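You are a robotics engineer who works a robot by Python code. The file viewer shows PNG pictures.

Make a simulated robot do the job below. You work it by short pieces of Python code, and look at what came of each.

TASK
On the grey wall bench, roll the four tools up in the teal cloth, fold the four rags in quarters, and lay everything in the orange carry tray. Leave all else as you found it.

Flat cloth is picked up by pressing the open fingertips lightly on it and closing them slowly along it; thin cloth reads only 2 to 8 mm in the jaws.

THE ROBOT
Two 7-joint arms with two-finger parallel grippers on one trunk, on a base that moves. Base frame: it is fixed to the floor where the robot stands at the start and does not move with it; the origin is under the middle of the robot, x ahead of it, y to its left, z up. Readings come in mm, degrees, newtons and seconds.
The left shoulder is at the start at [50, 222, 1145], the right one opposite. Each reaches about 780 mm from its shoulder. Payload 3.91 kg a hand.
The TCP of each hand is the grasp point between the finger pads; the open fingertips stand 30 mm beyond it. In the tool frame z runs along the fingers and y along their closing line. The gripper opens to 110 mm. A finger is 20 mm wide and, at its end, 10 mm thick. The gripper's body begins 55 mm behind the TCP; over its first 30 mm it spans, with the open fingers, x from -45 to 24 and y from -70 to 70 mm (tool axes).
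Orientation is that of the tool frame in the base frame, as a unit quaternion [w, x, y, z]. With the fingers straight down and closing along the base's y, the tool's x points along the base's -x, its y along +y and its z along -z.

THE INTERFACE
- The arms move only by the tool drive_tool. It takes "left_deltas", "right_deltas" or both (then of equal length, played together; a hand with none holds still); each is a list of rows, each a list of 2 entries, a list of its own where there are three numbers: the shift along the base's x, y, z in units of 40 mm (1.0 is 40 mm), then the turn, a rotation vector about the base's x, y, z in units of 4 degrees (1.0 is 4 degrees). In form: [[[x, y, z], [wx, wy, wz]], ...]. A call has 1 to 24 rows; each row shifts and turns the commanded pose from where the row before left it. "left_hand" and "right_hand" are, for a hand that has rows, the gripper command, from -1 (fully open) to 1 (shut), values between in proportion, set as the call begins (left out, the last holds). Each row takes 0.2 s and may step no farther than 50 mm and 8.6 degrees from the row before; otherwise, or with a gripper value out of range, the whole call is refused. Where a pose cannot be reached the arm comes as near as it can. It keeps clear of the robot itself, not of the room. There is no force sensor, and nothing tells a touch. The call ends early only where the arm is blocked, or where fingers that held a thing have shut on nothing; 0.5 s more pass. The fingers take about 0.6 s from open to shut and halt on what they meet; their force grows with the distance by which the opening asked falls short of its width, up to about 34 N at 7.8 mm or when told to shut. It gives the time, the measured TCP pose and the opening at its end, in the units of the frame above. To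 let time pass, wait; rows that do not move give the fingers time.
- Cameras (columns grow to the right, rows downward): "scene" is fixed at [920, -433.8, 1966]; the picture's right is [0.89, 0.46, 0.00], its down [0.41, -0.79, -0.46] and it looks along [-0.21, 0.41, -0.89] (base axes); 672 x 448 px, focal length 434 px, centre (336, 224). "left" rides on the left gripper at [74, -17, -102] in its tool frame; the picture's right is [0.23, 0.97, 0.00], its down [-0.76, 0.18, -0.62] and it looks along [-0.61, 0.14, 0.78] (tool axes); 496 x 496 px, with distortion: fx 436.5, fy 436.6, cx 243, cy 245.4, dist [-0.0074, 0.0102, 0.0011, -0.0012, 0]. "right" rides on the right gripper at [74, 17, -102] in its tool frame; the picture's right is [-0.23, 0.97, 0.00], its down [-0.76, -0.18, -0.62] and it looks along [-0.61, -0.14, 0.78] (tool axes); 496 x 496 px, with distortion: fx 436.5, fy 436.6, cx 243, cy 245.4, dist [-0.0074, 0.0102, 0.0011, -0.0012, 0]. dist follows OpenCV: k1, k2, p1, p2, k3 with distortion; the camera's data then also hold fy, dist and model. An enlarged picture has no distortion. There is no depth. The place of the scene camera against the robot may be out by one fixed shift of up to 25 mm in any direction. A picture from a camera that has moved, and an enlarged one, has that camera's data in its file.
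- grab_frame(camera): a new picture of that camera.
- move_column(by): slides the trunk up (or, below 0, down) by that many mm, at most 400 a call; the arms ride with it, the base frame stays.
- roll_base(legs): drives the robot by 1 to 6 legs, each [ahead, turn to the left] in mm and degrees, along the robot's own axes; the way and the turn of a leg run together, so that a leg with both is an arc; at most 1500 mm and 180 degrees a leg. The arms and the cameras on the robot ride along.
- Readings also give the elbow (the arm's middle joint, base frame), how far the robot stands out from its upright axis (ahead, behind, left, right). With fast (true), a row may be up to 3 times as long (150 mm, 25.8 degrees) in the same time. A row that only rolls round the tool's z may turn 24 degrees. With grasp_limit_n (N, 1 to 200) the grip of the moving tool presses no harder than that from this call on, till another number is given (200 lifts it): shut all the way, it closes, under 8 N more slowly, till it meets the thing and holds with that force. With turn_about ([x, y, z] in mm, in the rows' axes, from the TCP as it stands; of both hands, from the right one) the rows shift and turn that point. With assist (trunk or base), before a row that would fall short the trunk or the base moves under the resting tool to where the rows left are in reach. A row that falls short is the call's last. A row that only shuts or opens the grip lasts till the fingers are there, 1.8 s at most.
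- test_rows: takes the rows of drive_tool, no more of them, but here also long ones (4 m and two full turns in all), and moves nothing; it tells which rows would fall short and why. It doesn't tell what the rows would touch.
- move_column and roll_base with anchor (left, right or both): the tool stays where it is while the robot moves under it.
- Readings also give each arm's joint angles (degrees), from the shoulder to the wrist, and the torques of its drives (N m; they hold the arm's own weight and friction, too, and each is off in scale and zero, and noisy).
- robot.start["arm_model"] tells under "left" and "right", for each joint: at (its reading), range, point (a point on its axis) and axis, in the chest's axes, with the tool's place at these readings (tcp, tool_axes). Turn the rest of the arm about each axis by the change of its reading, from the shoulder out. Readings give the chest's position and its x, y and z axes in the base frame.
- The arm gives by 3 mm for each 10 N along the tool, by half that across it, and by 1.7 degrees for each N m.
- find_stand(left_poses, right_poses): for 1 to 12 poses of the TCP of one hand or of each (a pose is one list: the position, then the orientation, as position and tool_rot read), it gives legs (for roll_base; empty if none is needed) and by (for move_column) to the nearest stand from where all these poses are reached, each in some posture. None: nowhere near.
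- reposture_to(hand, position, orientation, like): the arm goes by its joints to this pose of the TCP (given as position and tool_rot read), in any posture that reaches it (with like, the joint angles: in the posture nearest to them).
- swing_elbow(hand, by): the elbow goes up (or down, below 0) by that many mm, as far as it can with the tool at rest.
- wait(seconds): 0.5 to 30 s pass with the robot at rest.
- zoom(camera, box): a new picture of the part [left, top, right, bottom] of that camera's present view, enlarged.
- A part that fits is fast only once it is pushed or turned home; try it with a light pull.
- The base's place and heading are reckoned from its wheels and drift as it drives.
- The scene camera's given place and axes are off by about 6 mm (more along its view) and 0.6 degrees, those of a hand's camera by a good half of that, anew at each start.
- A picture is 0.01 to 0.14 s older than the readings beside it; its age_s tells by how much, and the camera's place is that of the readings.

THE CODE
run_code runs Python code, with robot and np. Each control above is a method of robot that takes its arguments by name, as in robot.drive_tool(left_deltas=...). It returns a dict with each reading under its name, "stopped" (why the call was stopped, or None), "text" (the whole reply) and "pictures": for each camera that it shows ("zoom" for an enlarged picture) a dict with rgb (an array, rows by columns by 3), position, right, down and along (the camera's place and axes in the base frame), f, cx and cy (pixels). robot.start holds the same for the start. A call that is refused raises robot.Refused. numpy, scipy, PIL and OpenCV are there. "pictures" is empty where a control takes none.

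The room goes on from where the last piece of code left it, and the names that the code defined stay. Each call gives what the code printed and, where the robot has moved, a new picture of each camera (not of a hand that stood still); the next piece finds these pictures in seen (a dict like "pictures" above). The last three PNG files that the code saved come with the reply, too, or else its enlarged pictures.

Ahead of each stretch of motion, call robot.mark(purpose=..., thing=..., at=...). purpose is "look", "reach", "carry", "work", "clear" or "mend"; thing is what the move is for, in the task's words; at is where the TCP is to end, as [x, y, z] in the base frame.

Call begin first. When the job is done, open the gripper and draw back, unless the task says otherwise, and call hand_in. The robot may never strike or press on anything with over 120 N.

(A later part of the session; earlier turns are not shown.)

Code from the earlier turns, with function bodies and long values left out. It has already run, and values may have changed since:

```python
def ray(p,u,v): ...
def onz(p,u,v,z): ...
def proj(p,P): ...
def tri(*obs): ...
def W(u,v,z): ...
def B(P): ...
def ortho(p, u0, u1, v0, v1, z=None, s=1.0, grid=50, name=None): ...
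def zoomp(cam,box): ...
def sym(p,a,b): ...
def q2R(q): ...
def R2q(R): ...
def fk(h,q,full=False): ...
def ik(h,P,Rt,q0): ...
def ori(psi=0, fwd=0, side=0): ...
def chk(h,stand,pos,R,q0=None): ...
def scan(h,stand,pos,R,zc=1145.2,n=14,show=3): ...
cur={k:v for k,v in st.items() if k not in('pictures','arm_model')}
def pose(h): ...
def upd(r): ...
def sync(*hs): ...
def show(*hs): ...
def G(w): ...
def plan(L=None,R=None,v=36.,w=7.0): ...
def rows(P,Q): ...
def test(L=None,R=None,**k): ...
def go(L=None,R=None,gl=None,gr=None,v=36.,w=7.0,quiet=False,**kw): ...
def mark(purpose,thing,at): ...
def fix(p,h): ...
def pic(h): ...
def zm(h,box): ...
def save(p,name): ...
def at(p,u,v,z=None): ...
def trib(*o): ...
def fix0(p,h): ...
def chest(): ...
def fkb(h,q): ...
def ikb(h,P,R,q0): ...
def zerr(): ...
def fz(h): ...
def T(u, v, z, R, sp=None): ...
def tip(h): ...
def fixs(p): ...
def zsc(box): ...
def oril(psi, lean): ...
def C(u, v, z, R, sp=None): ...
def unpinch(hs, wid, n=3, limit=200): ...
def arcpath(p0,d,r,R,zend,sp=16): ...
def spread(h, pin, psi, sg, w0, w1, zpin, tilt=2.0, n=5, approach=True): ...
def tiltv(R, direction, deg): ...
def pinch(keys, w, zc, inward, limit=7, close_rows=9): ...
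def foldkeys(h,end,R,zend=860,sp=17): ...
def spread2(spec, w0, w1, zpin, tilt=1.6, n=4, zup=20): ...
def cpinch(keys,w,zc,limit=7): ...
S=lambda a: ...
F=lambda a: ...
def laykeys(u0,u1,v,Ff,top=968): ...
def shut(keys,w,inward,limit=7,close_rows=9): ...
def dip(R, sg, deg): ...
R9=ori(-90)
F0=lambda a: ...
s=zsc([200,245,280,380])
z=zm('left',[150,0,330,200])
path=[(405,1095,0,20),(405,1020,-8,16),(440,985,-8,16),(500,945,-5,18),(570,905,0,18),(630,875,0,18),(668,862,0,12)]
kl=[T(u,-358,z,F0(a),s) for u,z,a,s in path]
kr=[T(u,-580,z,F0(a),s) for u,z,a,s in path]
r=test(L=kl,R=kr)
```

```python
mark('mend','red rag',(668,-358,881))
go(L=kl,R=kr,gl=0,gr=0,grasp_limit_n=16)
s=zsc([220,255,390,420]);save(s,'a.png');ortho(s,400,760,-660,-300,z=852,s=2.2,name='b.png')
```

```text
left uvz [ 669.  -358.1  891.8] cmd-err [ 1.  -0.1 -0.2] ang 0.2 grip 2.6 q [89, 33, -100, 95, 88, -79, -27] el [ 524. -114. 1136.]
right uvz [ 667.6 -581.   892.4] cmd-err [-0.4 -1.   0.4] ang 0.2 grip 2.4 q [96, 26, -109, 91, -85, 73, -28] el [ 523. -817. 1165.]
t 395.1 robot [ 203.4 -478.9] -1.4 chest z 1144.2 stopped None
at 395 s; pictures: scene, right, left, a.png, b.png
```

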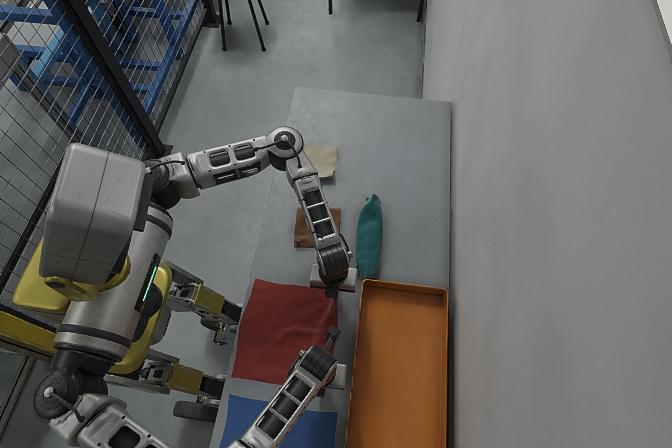

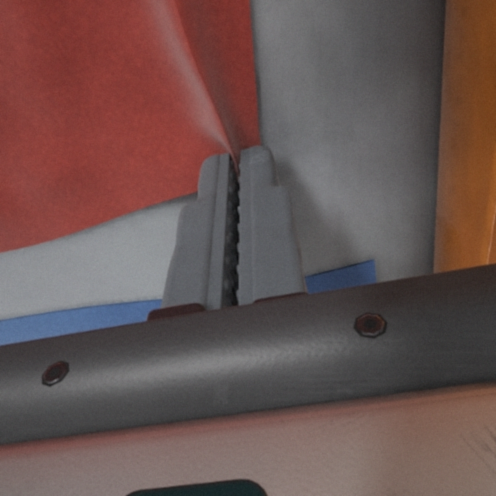

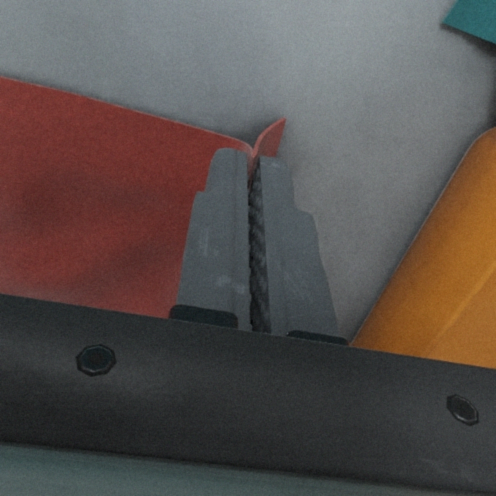

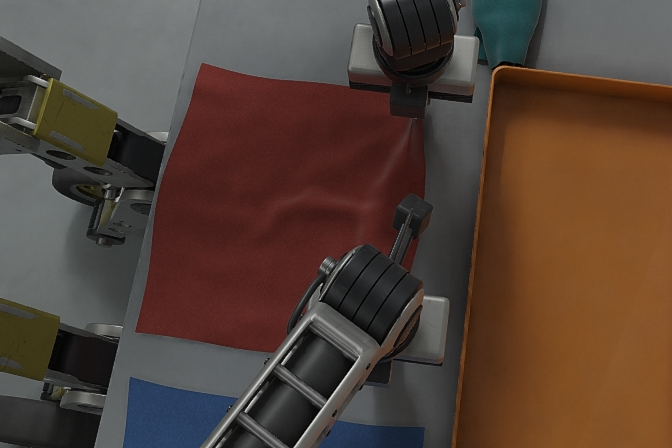

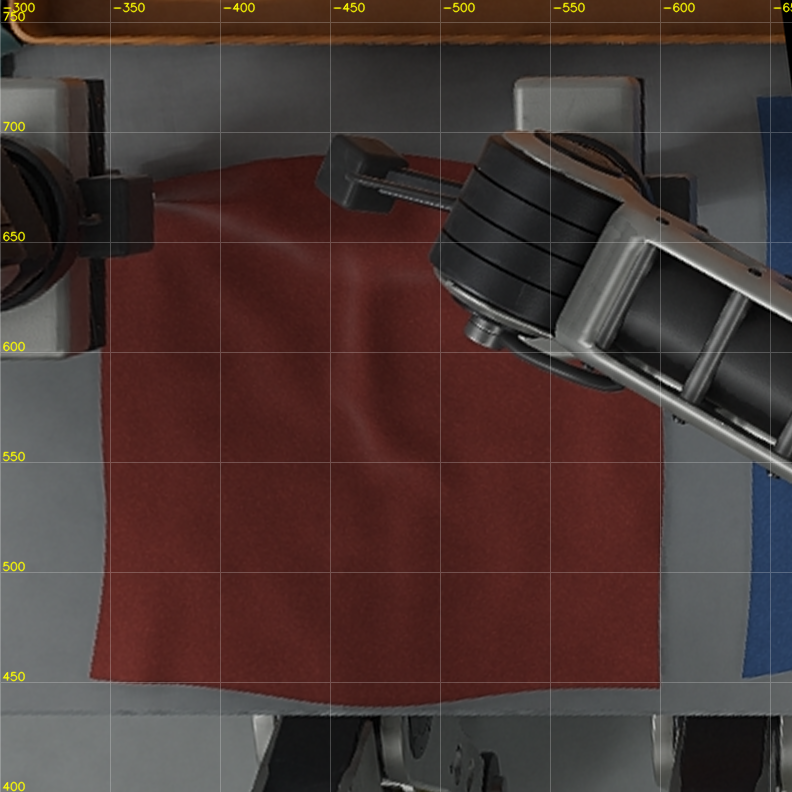

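```python
go(L=[T(668,-356.5,850.3,R9,4)],R=[T(668,-581,849.8,R9,4)],gl=0,gr=0,grasp_limit_n=16,quiet=True);print(tip('left'),tip('right'))
unpinch({'left':1,'right':1},{'left':38,'right':35})
Rr=ori(-91)
mark('reach','red rag',(582,-381,881))
go(L=[T(685.5,-356.5,868,R9,9),T(670,-362,895,R9,20),T(583,-381,895,Rr,28)],R=[T(684,-581,868,R9,9),T(670,-578,895,R9,20),T(579,-567,895,Rr,28)],gl=38,gr=38)
s=zsc([220,255,390,420]);ortho(s,400,760,-660,-300,z=852,s=2.2,name='b.png')
q=pic('left');p=pic('right')
ortho(q,440,740,-520,-300,z=851,s=2.5,name='a.png');ortho(p,440,740,-680,-460,z=851,s=2.5,name='c.png')
```

```text
[ 669.  -356.3  851.9] [ 667.7 -581.7  851.6]
left uvz [ 584.3 -380.   924.9] cmd-err [ 1.3  1.  -0.1] ang 0.4 grip 37.7 q [93, 36, -99, 115, 89, -83, -10] el [ 516. -102. 1152.]
right uvz [ 578.4 -568.3  926. ] cmd-err [-0.6 -1.3  1. ] ang 0.2 grip 38.2 q [102, 30, -108, 114, -85, 74, -9] el [ 509. -839. 1191.]
t 400.4 robot [ 203.3 -479. ] -1.4 chest z 1143.3 stopped None
at 400 s; pictures: scene, right, left, b.png, a.png, c.png
```

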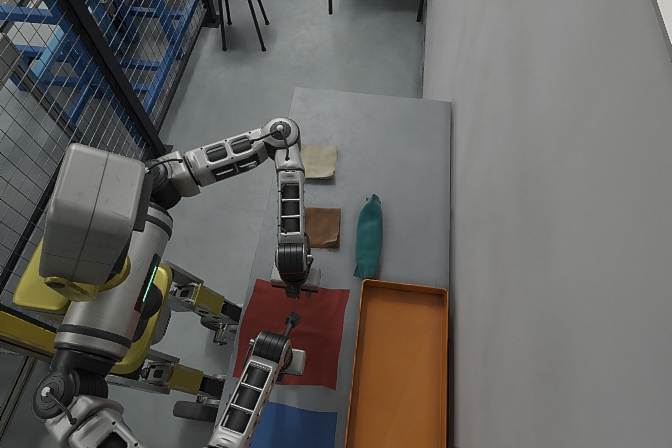

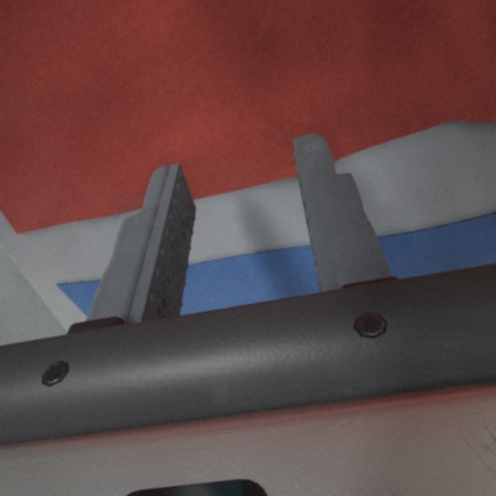

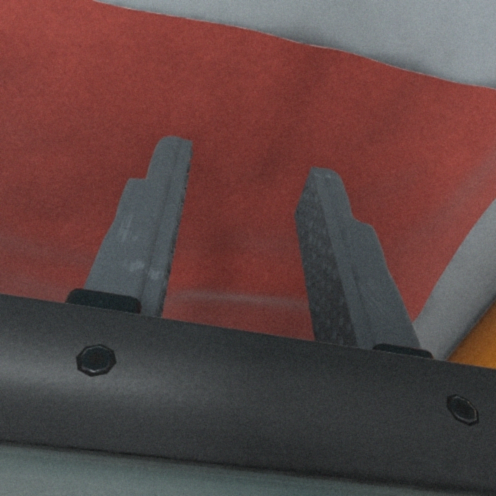

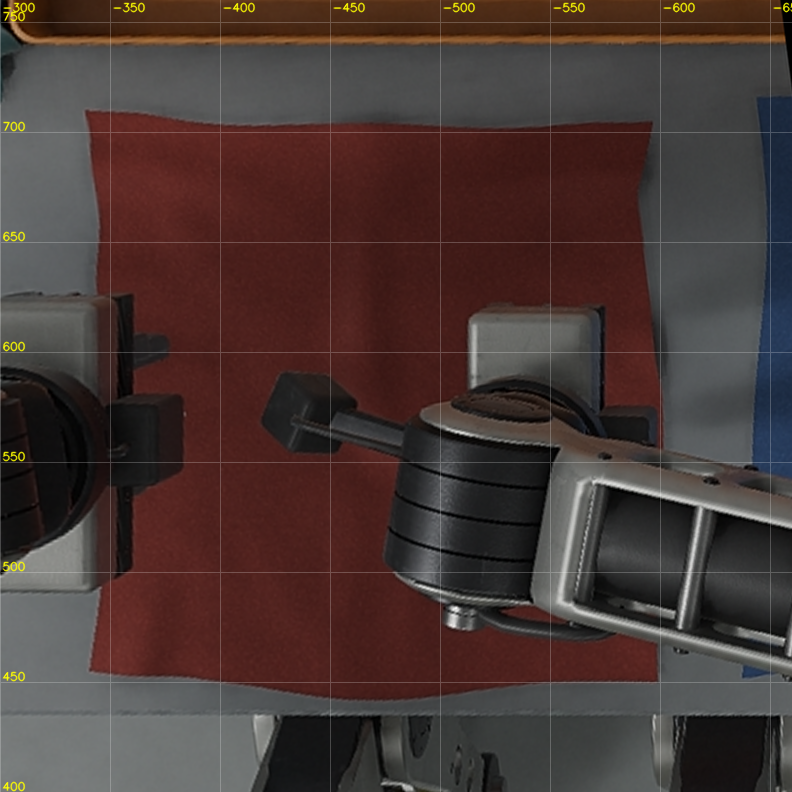

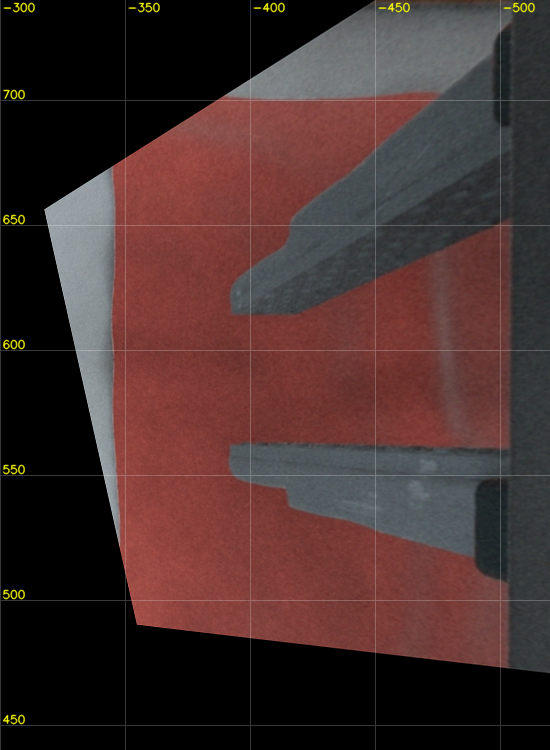

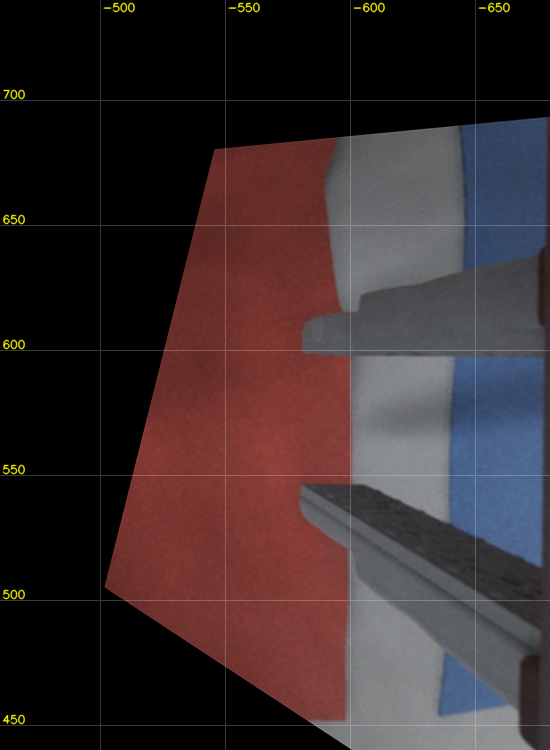

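```python
upd(robot.grab_frame(camera='scene')) if False else None
show();sync()
Rr=ori(-91)
mark('reach','red rag',(581,-381,881))
go(L=[T(581,-381,872,Rr,16)],R=[T(578.5,-567,872,Rr,16)],gl=38,gr=38,quiet=True)
cpinch({'left':(581,-381,Rr),'right':(578.5,-567,Rr)},38,{'left':850.2,'right':849.6})
if min(cur['left_grip_width'],cur['right_grip_width'])>1.5:
    mark('work','red rag',(712,-380,1015))
    go(L=[T(587,-380,878,Rr,10),T(635,-380,950,F(2),20),T(680,-380,982,F(4),20),T(715,-380,985,F(5),14)],R=[T(584.5,-568,878,Rr,10),T(632.5,-568,950,F(2),20),T(677.5,-568,982,F(4),20),T(712.5,-568,985,F(5),14)],gl=0,gr=0,grasp_limit_n=14)
s=zsc([270,240,440,420]);save(s,'a.png')
```

```text
left uvz [ 584.3 -380.   924.9] cmd-err [ 1.3  1.  -0.1] ang 0.4 grip 37.7 q [93, 36, -99, 115, 89, -83, -10] el [ 516. -102. 1152.]
right uvz [ 578.4 -568.3  926. ] cmd-err [-0.6 -1.3  1. ] ang 0.2 grip 38.2 q [102, 30, -108, 114, -85, 74, -9] el [ 509. -839. 1191.]
t 400.4 robot [ 203.3 -479. ] -1.4 chest z 1143.3 stopped None
press {'left': np.float64(1.4), 'right': np.float64(1.4)} {'left': array([ 580.2, -381.6,  851.6]), 'right': array([ 578.5, -566.8,  851. ])}
grip {'left': 2.4, 'right': 2.2} {'left': array([ 580.6, -382.2,  851.6]), 'right': array([ 578.9, -566.1,  851. ])}
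left uvz [ 711.9 -380.5 1014. ] cmd-err [-0.5 -0.5 -0.9] ang 0.3 grip 2.2 q [99, 27, -93, 86, 94, -90, -32] el [ 534. -142. 1190.]
right uvz [ 709.8 -567.5 1013.9] cmd-err [-0.1  0.5 -1. ] ang 0.2 grip 2.4 q [106, 22, -102, 83, -79, 83, -31] el [ 521. -799. 1219.]
t 408.4 robot [ 203.3 -479. ] -1.4 chest z 1147.4 stopped None
at 409 s; pictures: scene, right, left, a.png
```

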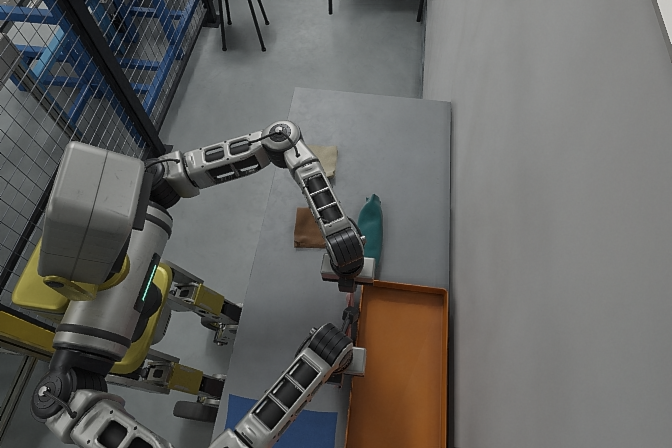

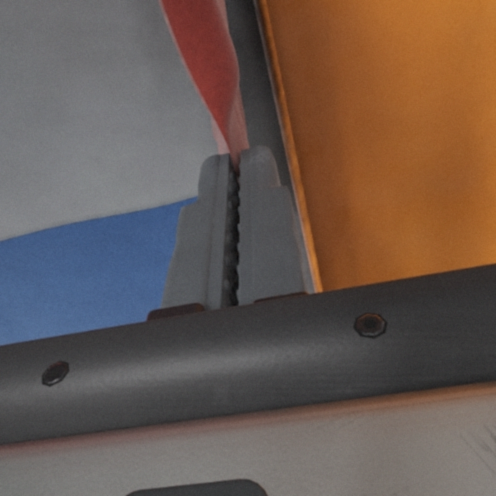

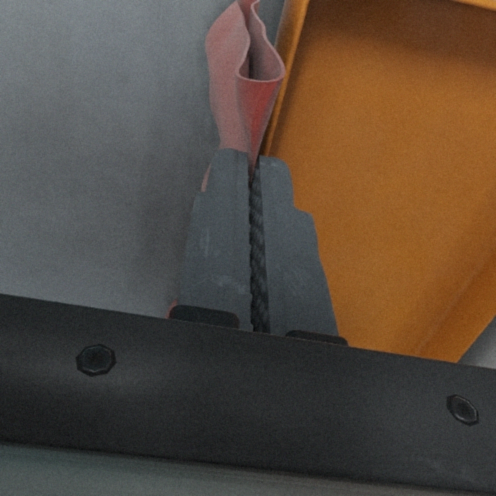

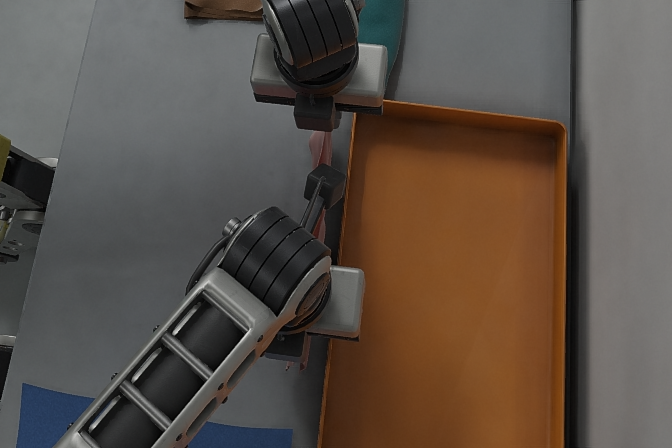

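```python
mark('work','red rag',(538,-380,886))
kl=laykeys(715,555,-380,F);kr=laykeys(712.5,552.5,-568,F)
r=test(L=kl,R=kr)
if 'every row' in r['text']:
    go(L=kl,R=kr,gl=0,gr=0,grasp_limit_n=14)
    s=zsc([220,255,390,420]);save(s,'a.png');ortho(s,480,740,-650,-310,z=852,s=2.5,name='c.png')
```

```text
17 rows: every row is in reach
left uvz [ 537.  -380.6  885.4] cmd-err [-0.8 -0.6 -0.2] ang 0.4 grip 2.2 q [85, 32, -114, 140, 34, -92, 26] el [ 524. -119. 1115.]
right uvz [ 535.1 -567.3  885.4] cmd-err [-0.2  0.7 -0.2] ang 0.2 grip 2.4 q [95, 23, -123, 138, -142, 85, 36] el [ 527. -809. 1163.]
t 413.5 robot [ 203.3 -479. ] -1.4 chest z 1147.7 stopped None
at 414 s; pictures: scene, right, left, a.png, c.png
```

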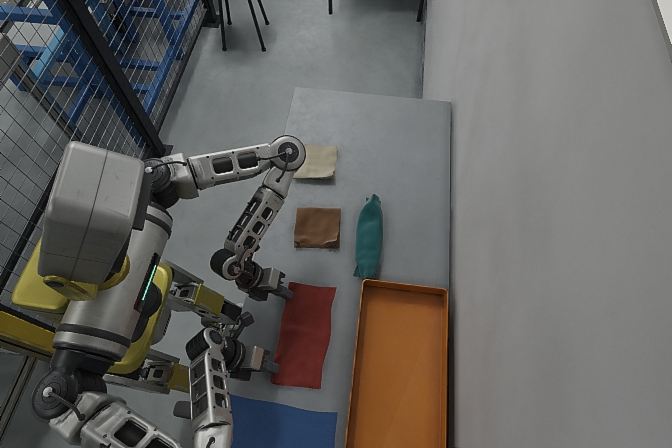

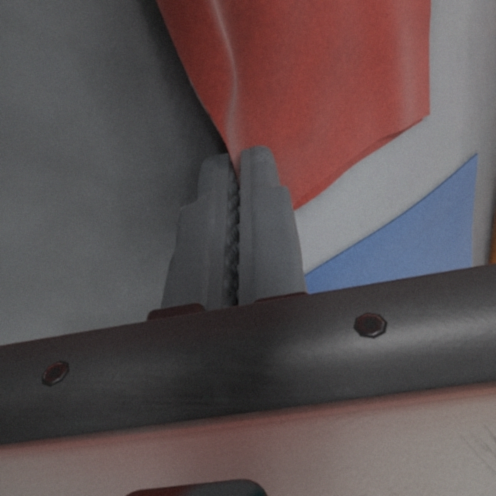

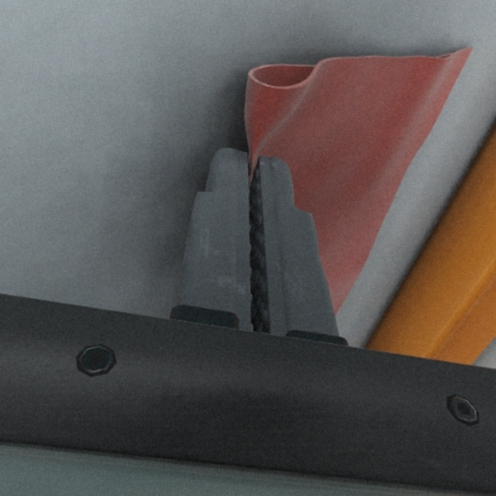

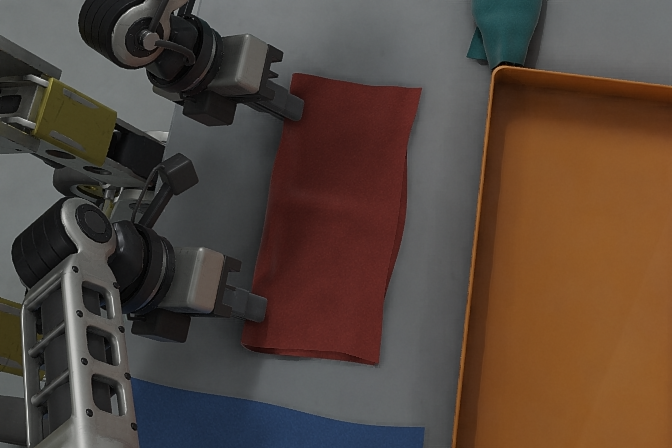

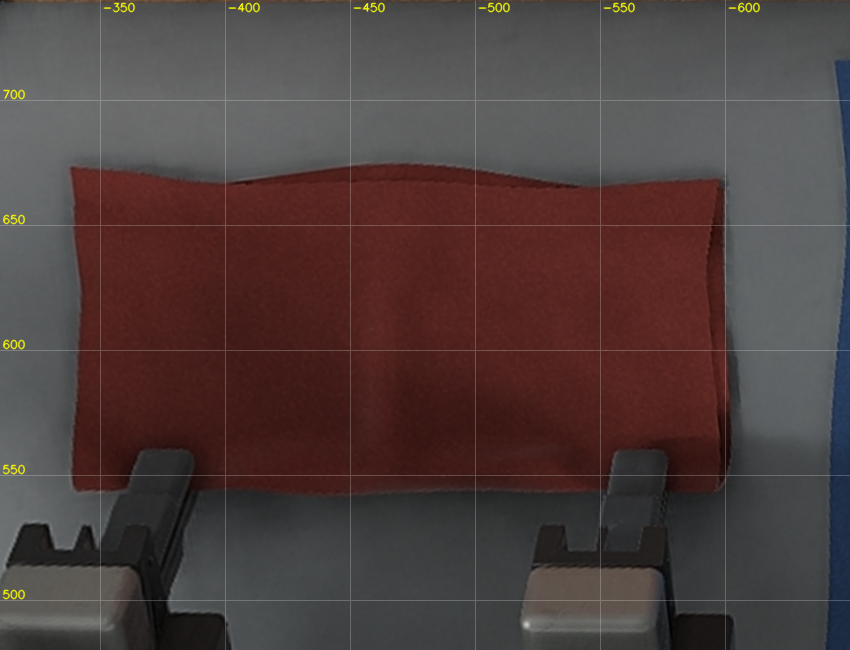

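```python
kl=[T(555,-404,864,ori(-91,33,-12),5)];kr=[T(552.5,-544,864,ori(-91,33,12),5)]
r=test(L=kl,R=kr)
if 'every row' in r['text']:
    mark('work','red rag',(539,-399,889))
    go(L=kl,R=kr,gl=0,gr=0,grasp_limit_n=14)
    s=zsc([240,265,360,405]);save(s,'a.png');ortho(s,480,740,-650,-310,z=852,s=2.5,name='c.png')
```

```text
4 rows: every row is in reach
left uvz [ 538.4 -399.1  889.1] cmd-err [-0.3 -0.3  0.5] ang 0.4 grip 2.2 q [83, 37, -112, 142, 31, -82, 27] el [ 509.  -95. 1109.]
right uvz [ 536.6 -548.3  888.7] cmd-err [0.5 0.9 0.1] ang 0.2 grip 2.4 q [94, 29, -121, 140, -147, 75, 38] el [ 516. -835. 1156.]
t 414.9 robot [ 203.4 -478.9] -1.4 chest z 1146.7 stopped None
at 415 s; pictures: scene, right, left, a.png, c.png
```

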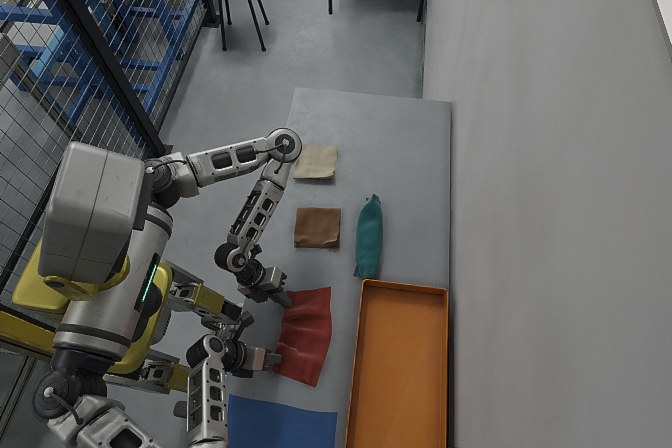

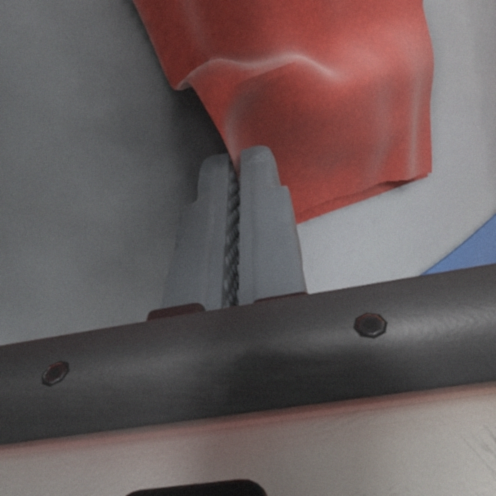

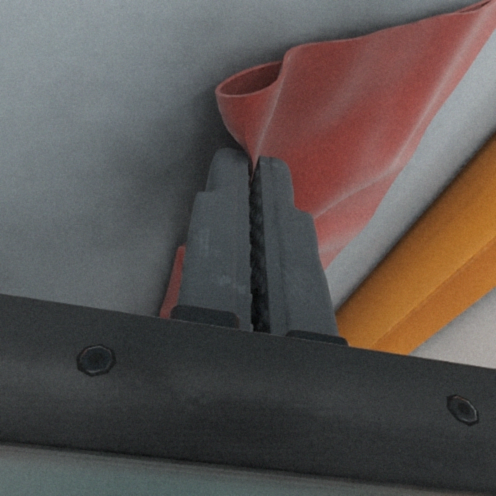

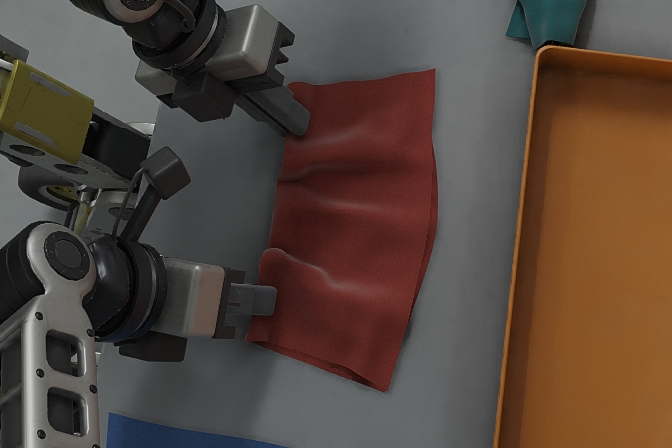

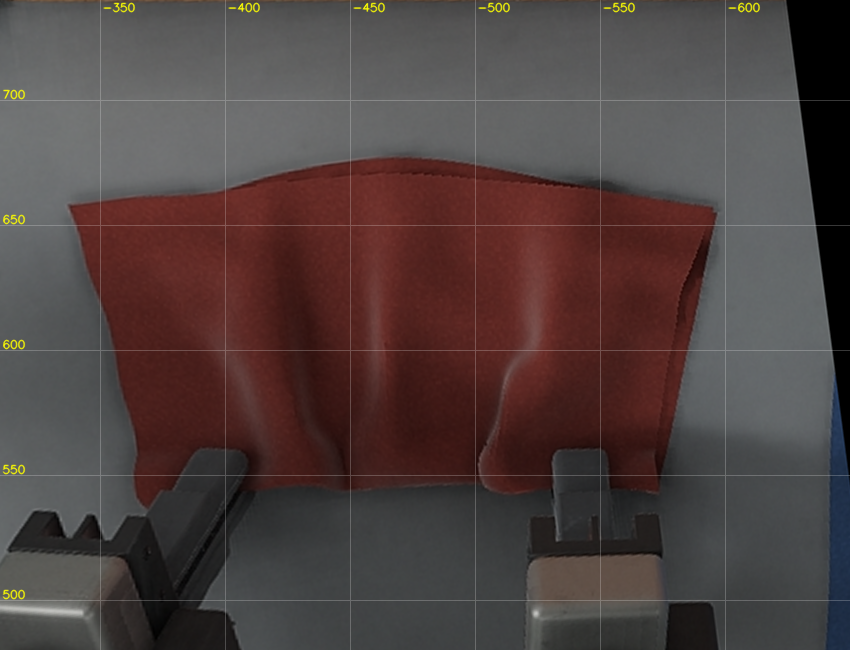

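```python
mark('mend','red rag',(538,-379,886))
go(L=[T(555,-379,862,F(35),7)],R=[T(552.5,-568.5,862,F(35),7)],gl=0,gr=0,grasp_limit_n=14,quiet=True)
mark('clear','red rag',(520,-379,920))
go(L=[T(548,-379,871,F(33),4)],R=[T(545.5,-568,871,F(33),4)],gl=34,gr=34,grasp_limit_n=200,quiet=True)
kl=[T(527,-379,893,F(24),14),T(545,-400,930,ori(-60,8),26),T(592,-468,925,ori(-1))]
kr=[T(524.5,-568,893,F(24),14),T(545,-650,950,ori(-91,8),30),T(583,-862,950,ori(-91))]
mark('reach','red rag',(592,-468,955))
go(L=kl,R=kr,gl=50,gr=38)
q=pic('left');ortho(q,480,740,-650,-310,z=852,s=2.5,name='a.png')
s=zsc([240,265,360,405]);s0=s;ortho(s,480,740,-650,-310,z=852,s=2.5,name='c.png')
```

```text
left uvz [ 592.2 -468.8  955.2] cmd-err [ 0.2 -0.8  0.2] ang 0.5 grip 50.2 q [88, 19, -88, 103, 88, -91, 84] el [ 550. -182. 1137.]
right uvz [ 582.5 -861.6  978.9] cmd-err [-0.5  0.4 -1.1] ang 0.2 grip 38.4 q [114, 77, -113, 110, -85, 89, -59] el [ 323. -987. 1174.]
t 420.7 robot [ 203.3 -479. ] -1.4 chest z 1147.8 stopped None
at 421 s; pictures: scene, right, left, a.png, c.png
```

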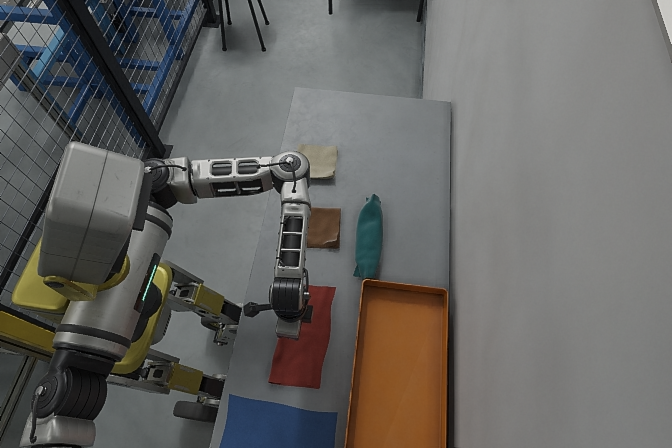

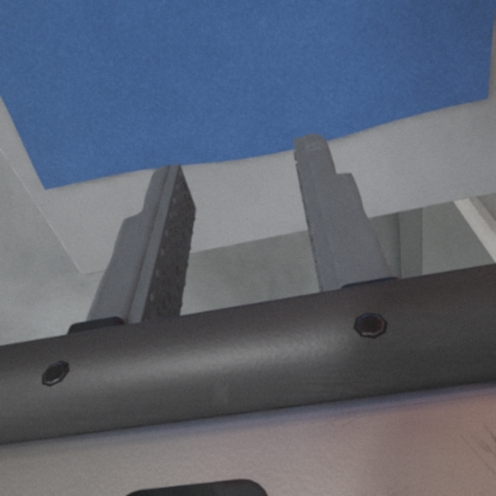

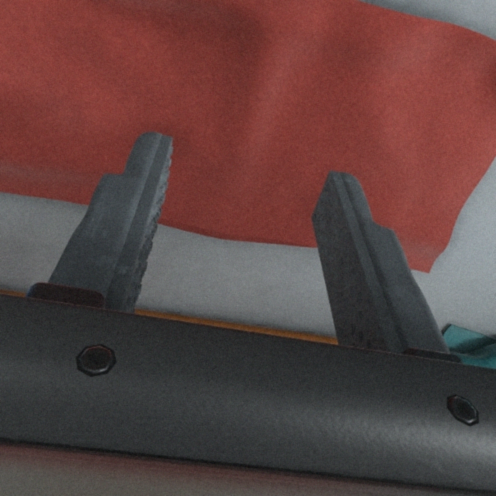

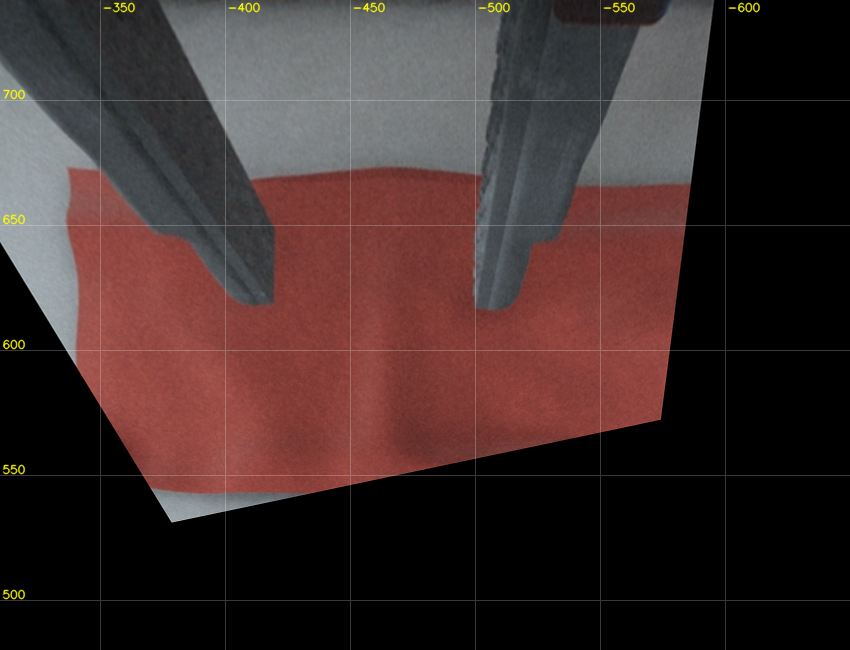

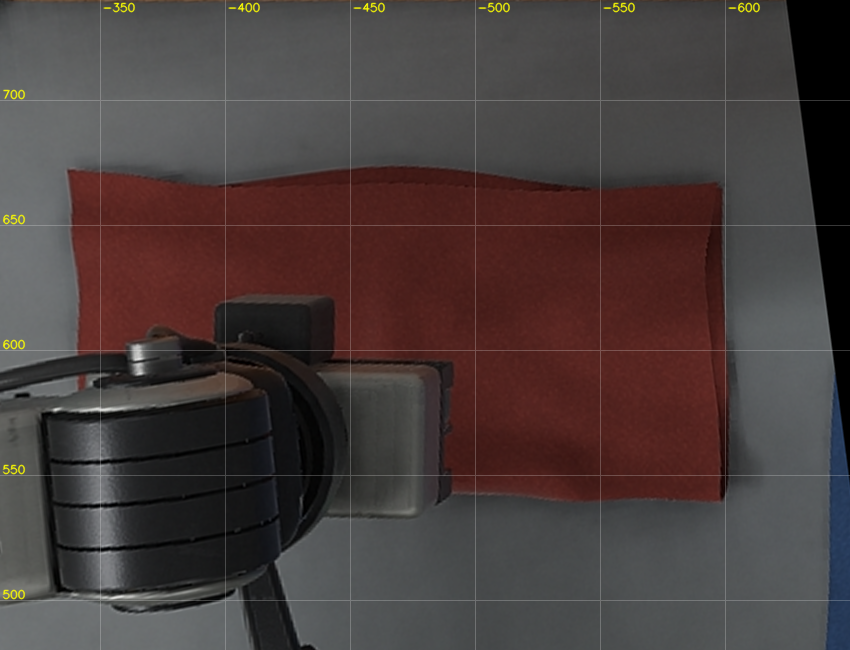

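```python
sync('left');RL=ori(0)
mark('work','red rag',(598,-470,879))
go(L=[T(598,-470,860,RL,20),T(598,-470,848.6,RL,4)],gl=50,grasp_limit_n=200,quiet=True);print(tip('left'))
s1=zsc([240,265,360,405])
go(L=[(None,None)],gl=34,grasp_limit_n=20,quiet=True);print(tip('left'),cur['left_grip_width'])
s=zsc([240,265,360,405]);save(s,'a.png');ortho(s,480,740,-650,-310,z=852,s=2.5,name='c.png')
```

```text
[ 598.3 -469.8  852.2]
[ 598.7 -470.1  852.2] 32.9
at 423 s; pictures: scene, left, a.png, c.png
```

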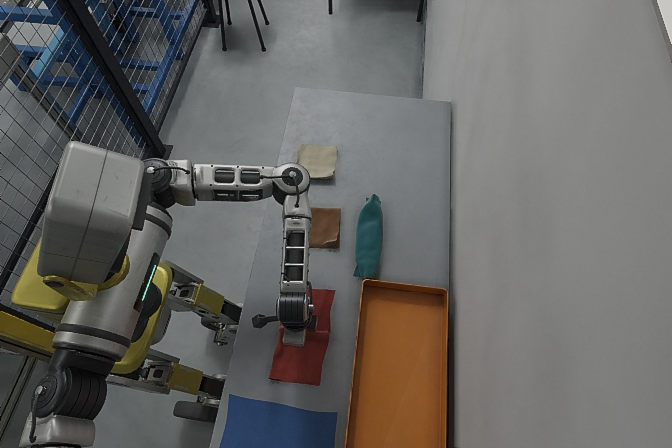

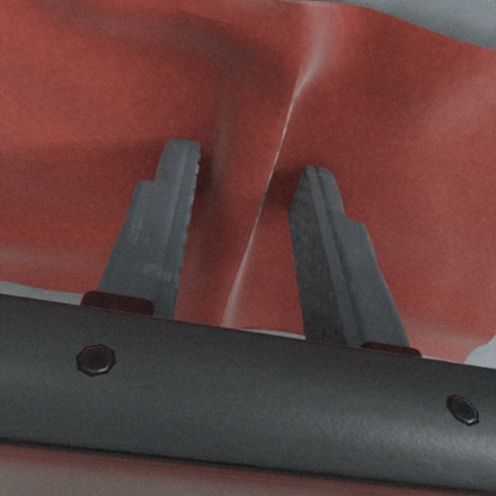

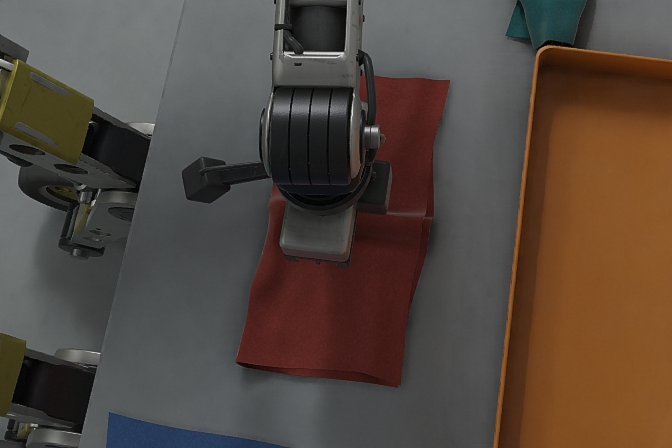

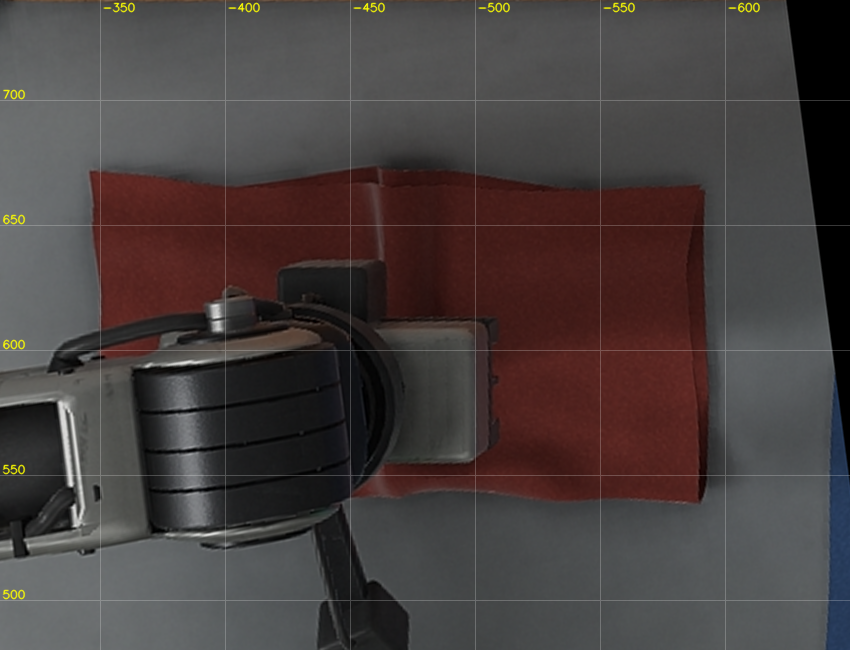

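```python
go(L=[(None,None)],gl=18,grasp_limit_n=20,quiet=True);print(tip('left'),cur['left_grip_width'])
go(L=[(None,None)],gl=0,grasp_limit_n=14,quiet=True);print(tip('left'),cur['left_grip_width'])
s=zsc([240,265,360,405]);save(s,'a.png');ortho(s,480,740,-650,-310,z=852,s=2.5,name='c.png')
```

```text
[ 598.7 -470.2  852.2] 17.5
[ 598.5 -470.1  852.2] 10.8
at 425 s; pictures: scene, left, a.png, c.png
```

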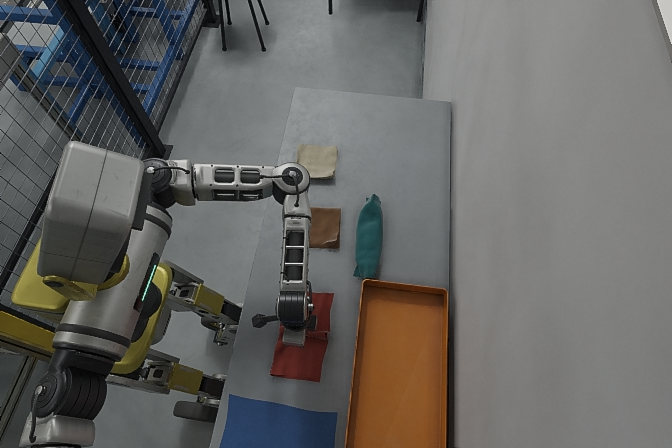

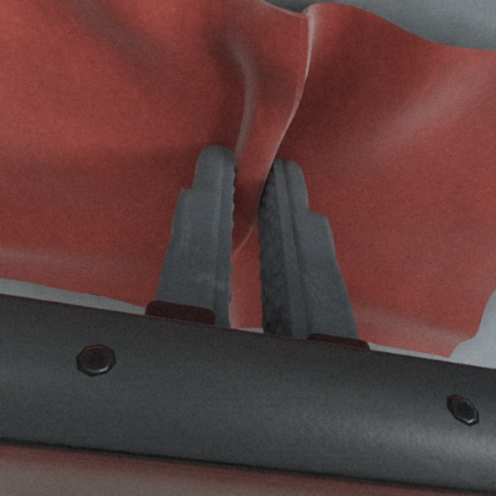

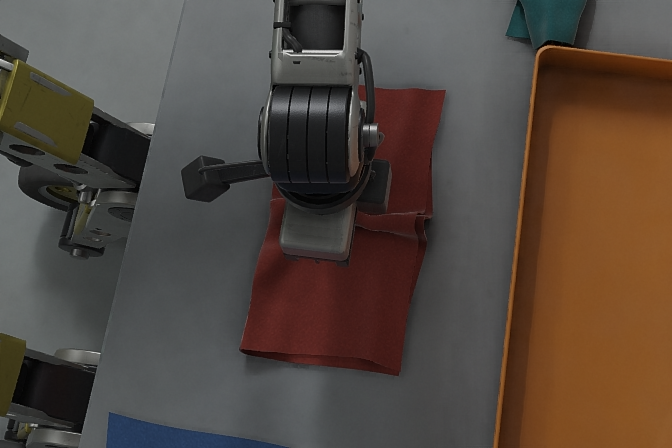

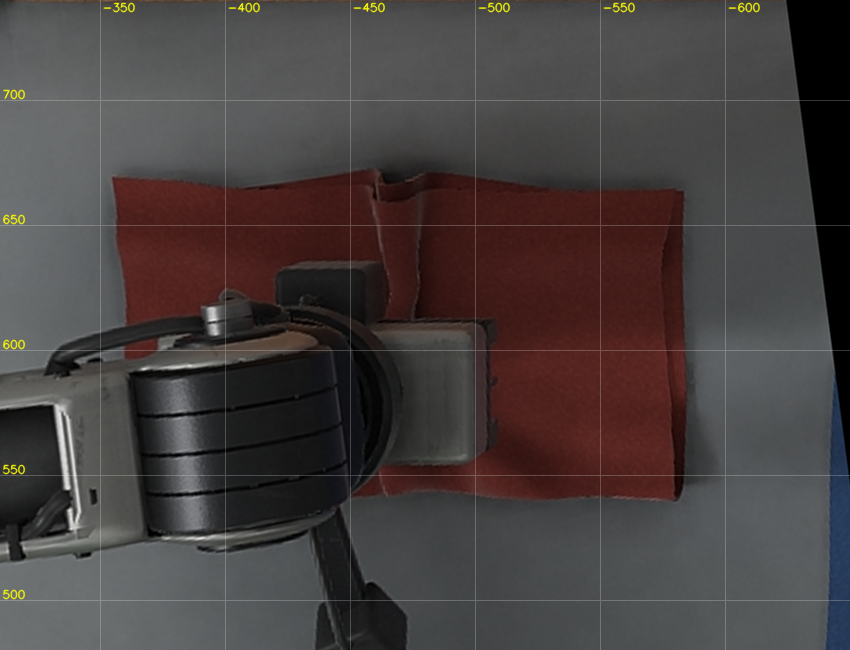

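```python
go(L=[T(598,-470,851.4,RL,1.5)],gl=0,grasp_limit_n=20,quiet=True);print(tip('left'),cur['left_grip_width'])
if cur['left_grip_width']>6: go(L=[(None,None)],gl=0,quiet=True);print(cur['left_grip_width'])
mark('work','red rag',(598,-470,1015))
go(L=[T(598,-470,885,RL,10)],gl=0,quiet=True);print(cur['left_grip_width'])
s=zsc([240,265,360,405]);save(s,'a.png')
```

```text
[ 598.5 -470.1  852.4] 10.1
10.1
9.8
at 427 s; pictures: scene, left, a.png
```

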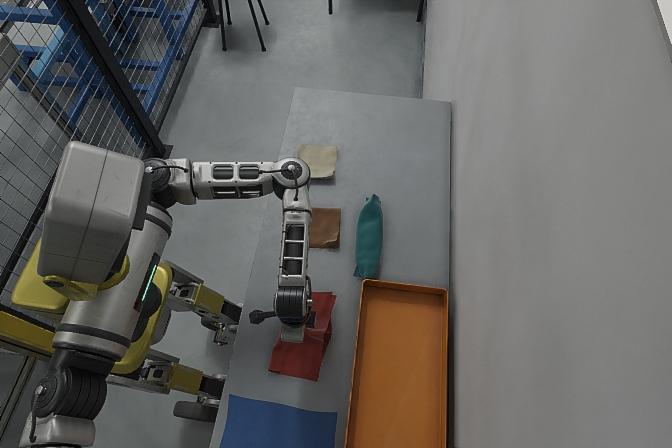

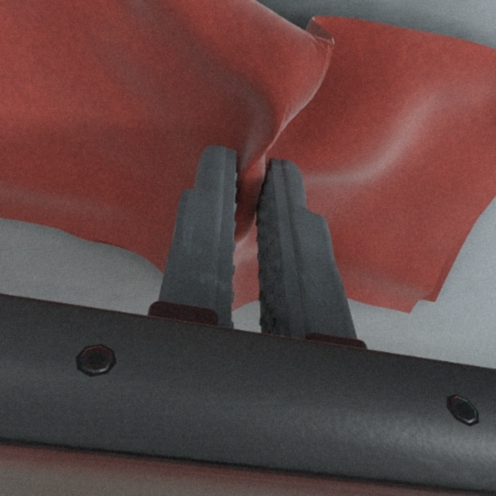

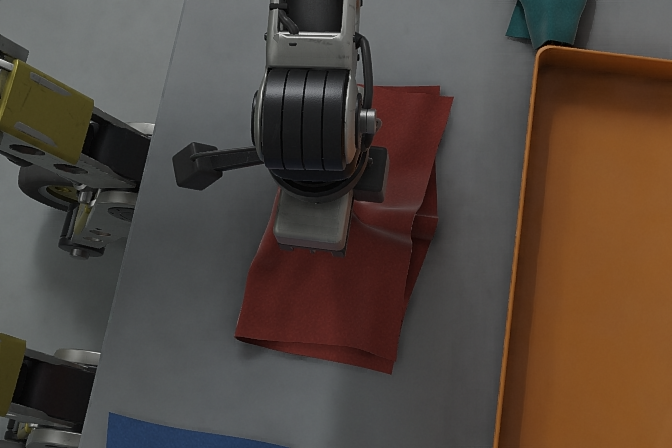

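```python
z=zm('left',[150,0,400,340]);save(z,'a.png')
s=zsc([290,300,345,360]);save(s,'b.png')
s=zsc([240,265,360,405]);ortho(s,480,740,-650,-310,z=852,s=2.5,name='c.png')
```

```text
at 427 s; pictures: a.png, b.png, c.png
```

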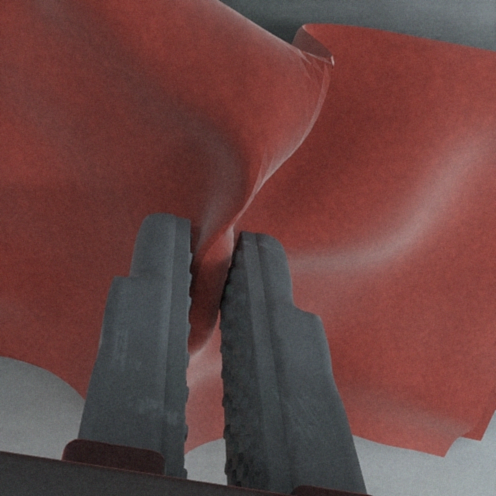

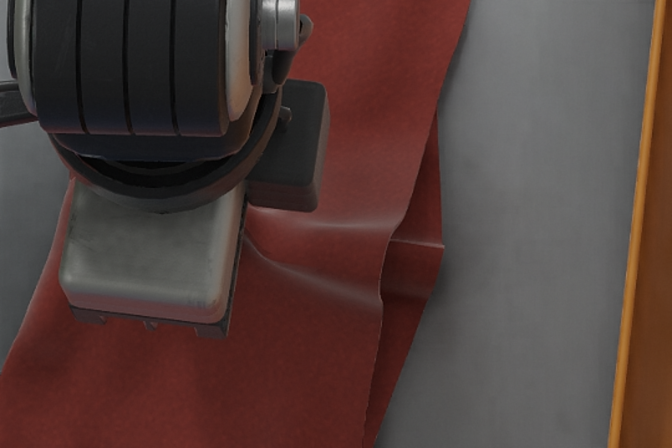

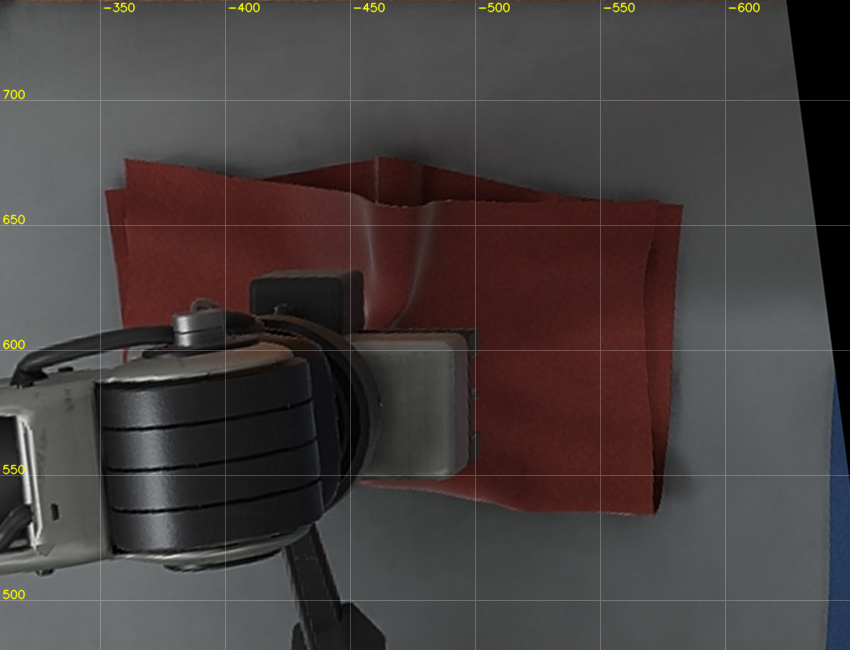

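```python
mark('mend','red rag',(598,-470,880))
go(L=[T(598,-470,858,RL,9),T(598,-470,850.0,RL,4)],gl=0,quiet=True);print(tip('left'))
go(L=[(None,None)],gl=28,grasp_limit_n=200,quiet=True)
go(L=[(None,None)],gl=46,quiet=True);print(tip('left'),cur['left_grip_width'])
s=zsc([240,265,360,405]);save(s,'a.png');ortho(s,480,740,-650,-310,z=852,s=2.5,name='c.png')
```

```text
[ 598.  -470.1  852.3]
[ 598.4 -469.7  852.3] 45.4
at 430 s; pictures: scene, left, a.png, c.png
```

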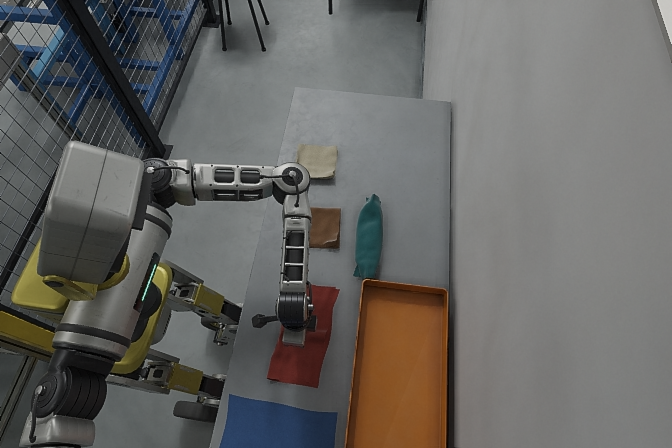

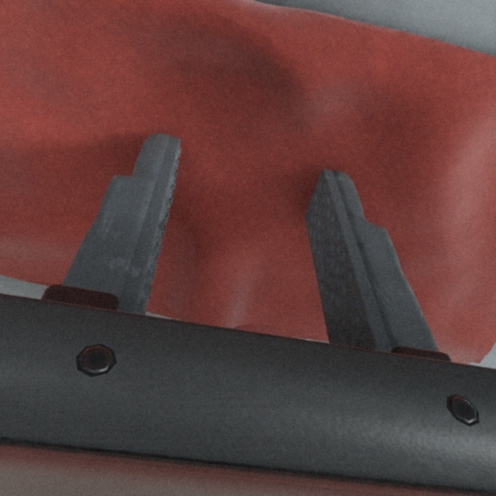

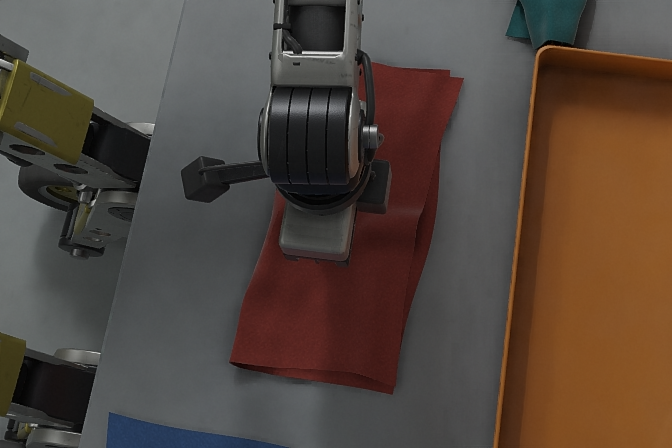

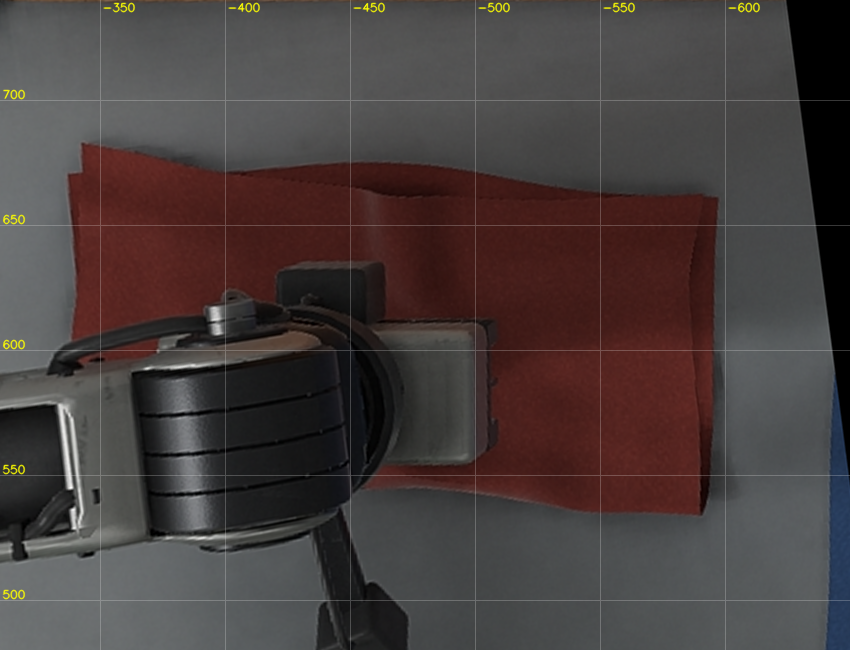

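```python
RL=ori(-2.5)
mark('work','red rag',(604,-465,879))
go(L=[T(598,-470,866,ori(0),8)],gl=46,quiet=True)
go(L=[T(604,-465,868,RL,4),T(604,-465,858,RL,8),T(604,-465,848.8,RL,4)],gl=70,quiet=True);print(tip('left'),cur['left_grip_width'])
go(L=[(None,None)],gl=52,grasp_limit_n=25,quiet=True)
go(L=[(None,None)],gl=34,quiet=True);print(cur['left_grip_width'])
s=zsc([240,265,360,405]);save(s,'a.png');ortho(s,480,740,-650,-310,z=852,s=2.5,name='c.png')
```

```text
[ 604.1 -465.   852.3] 69.6
33.8
at 434 s; pictures: scene, left, a.png, c.png
```

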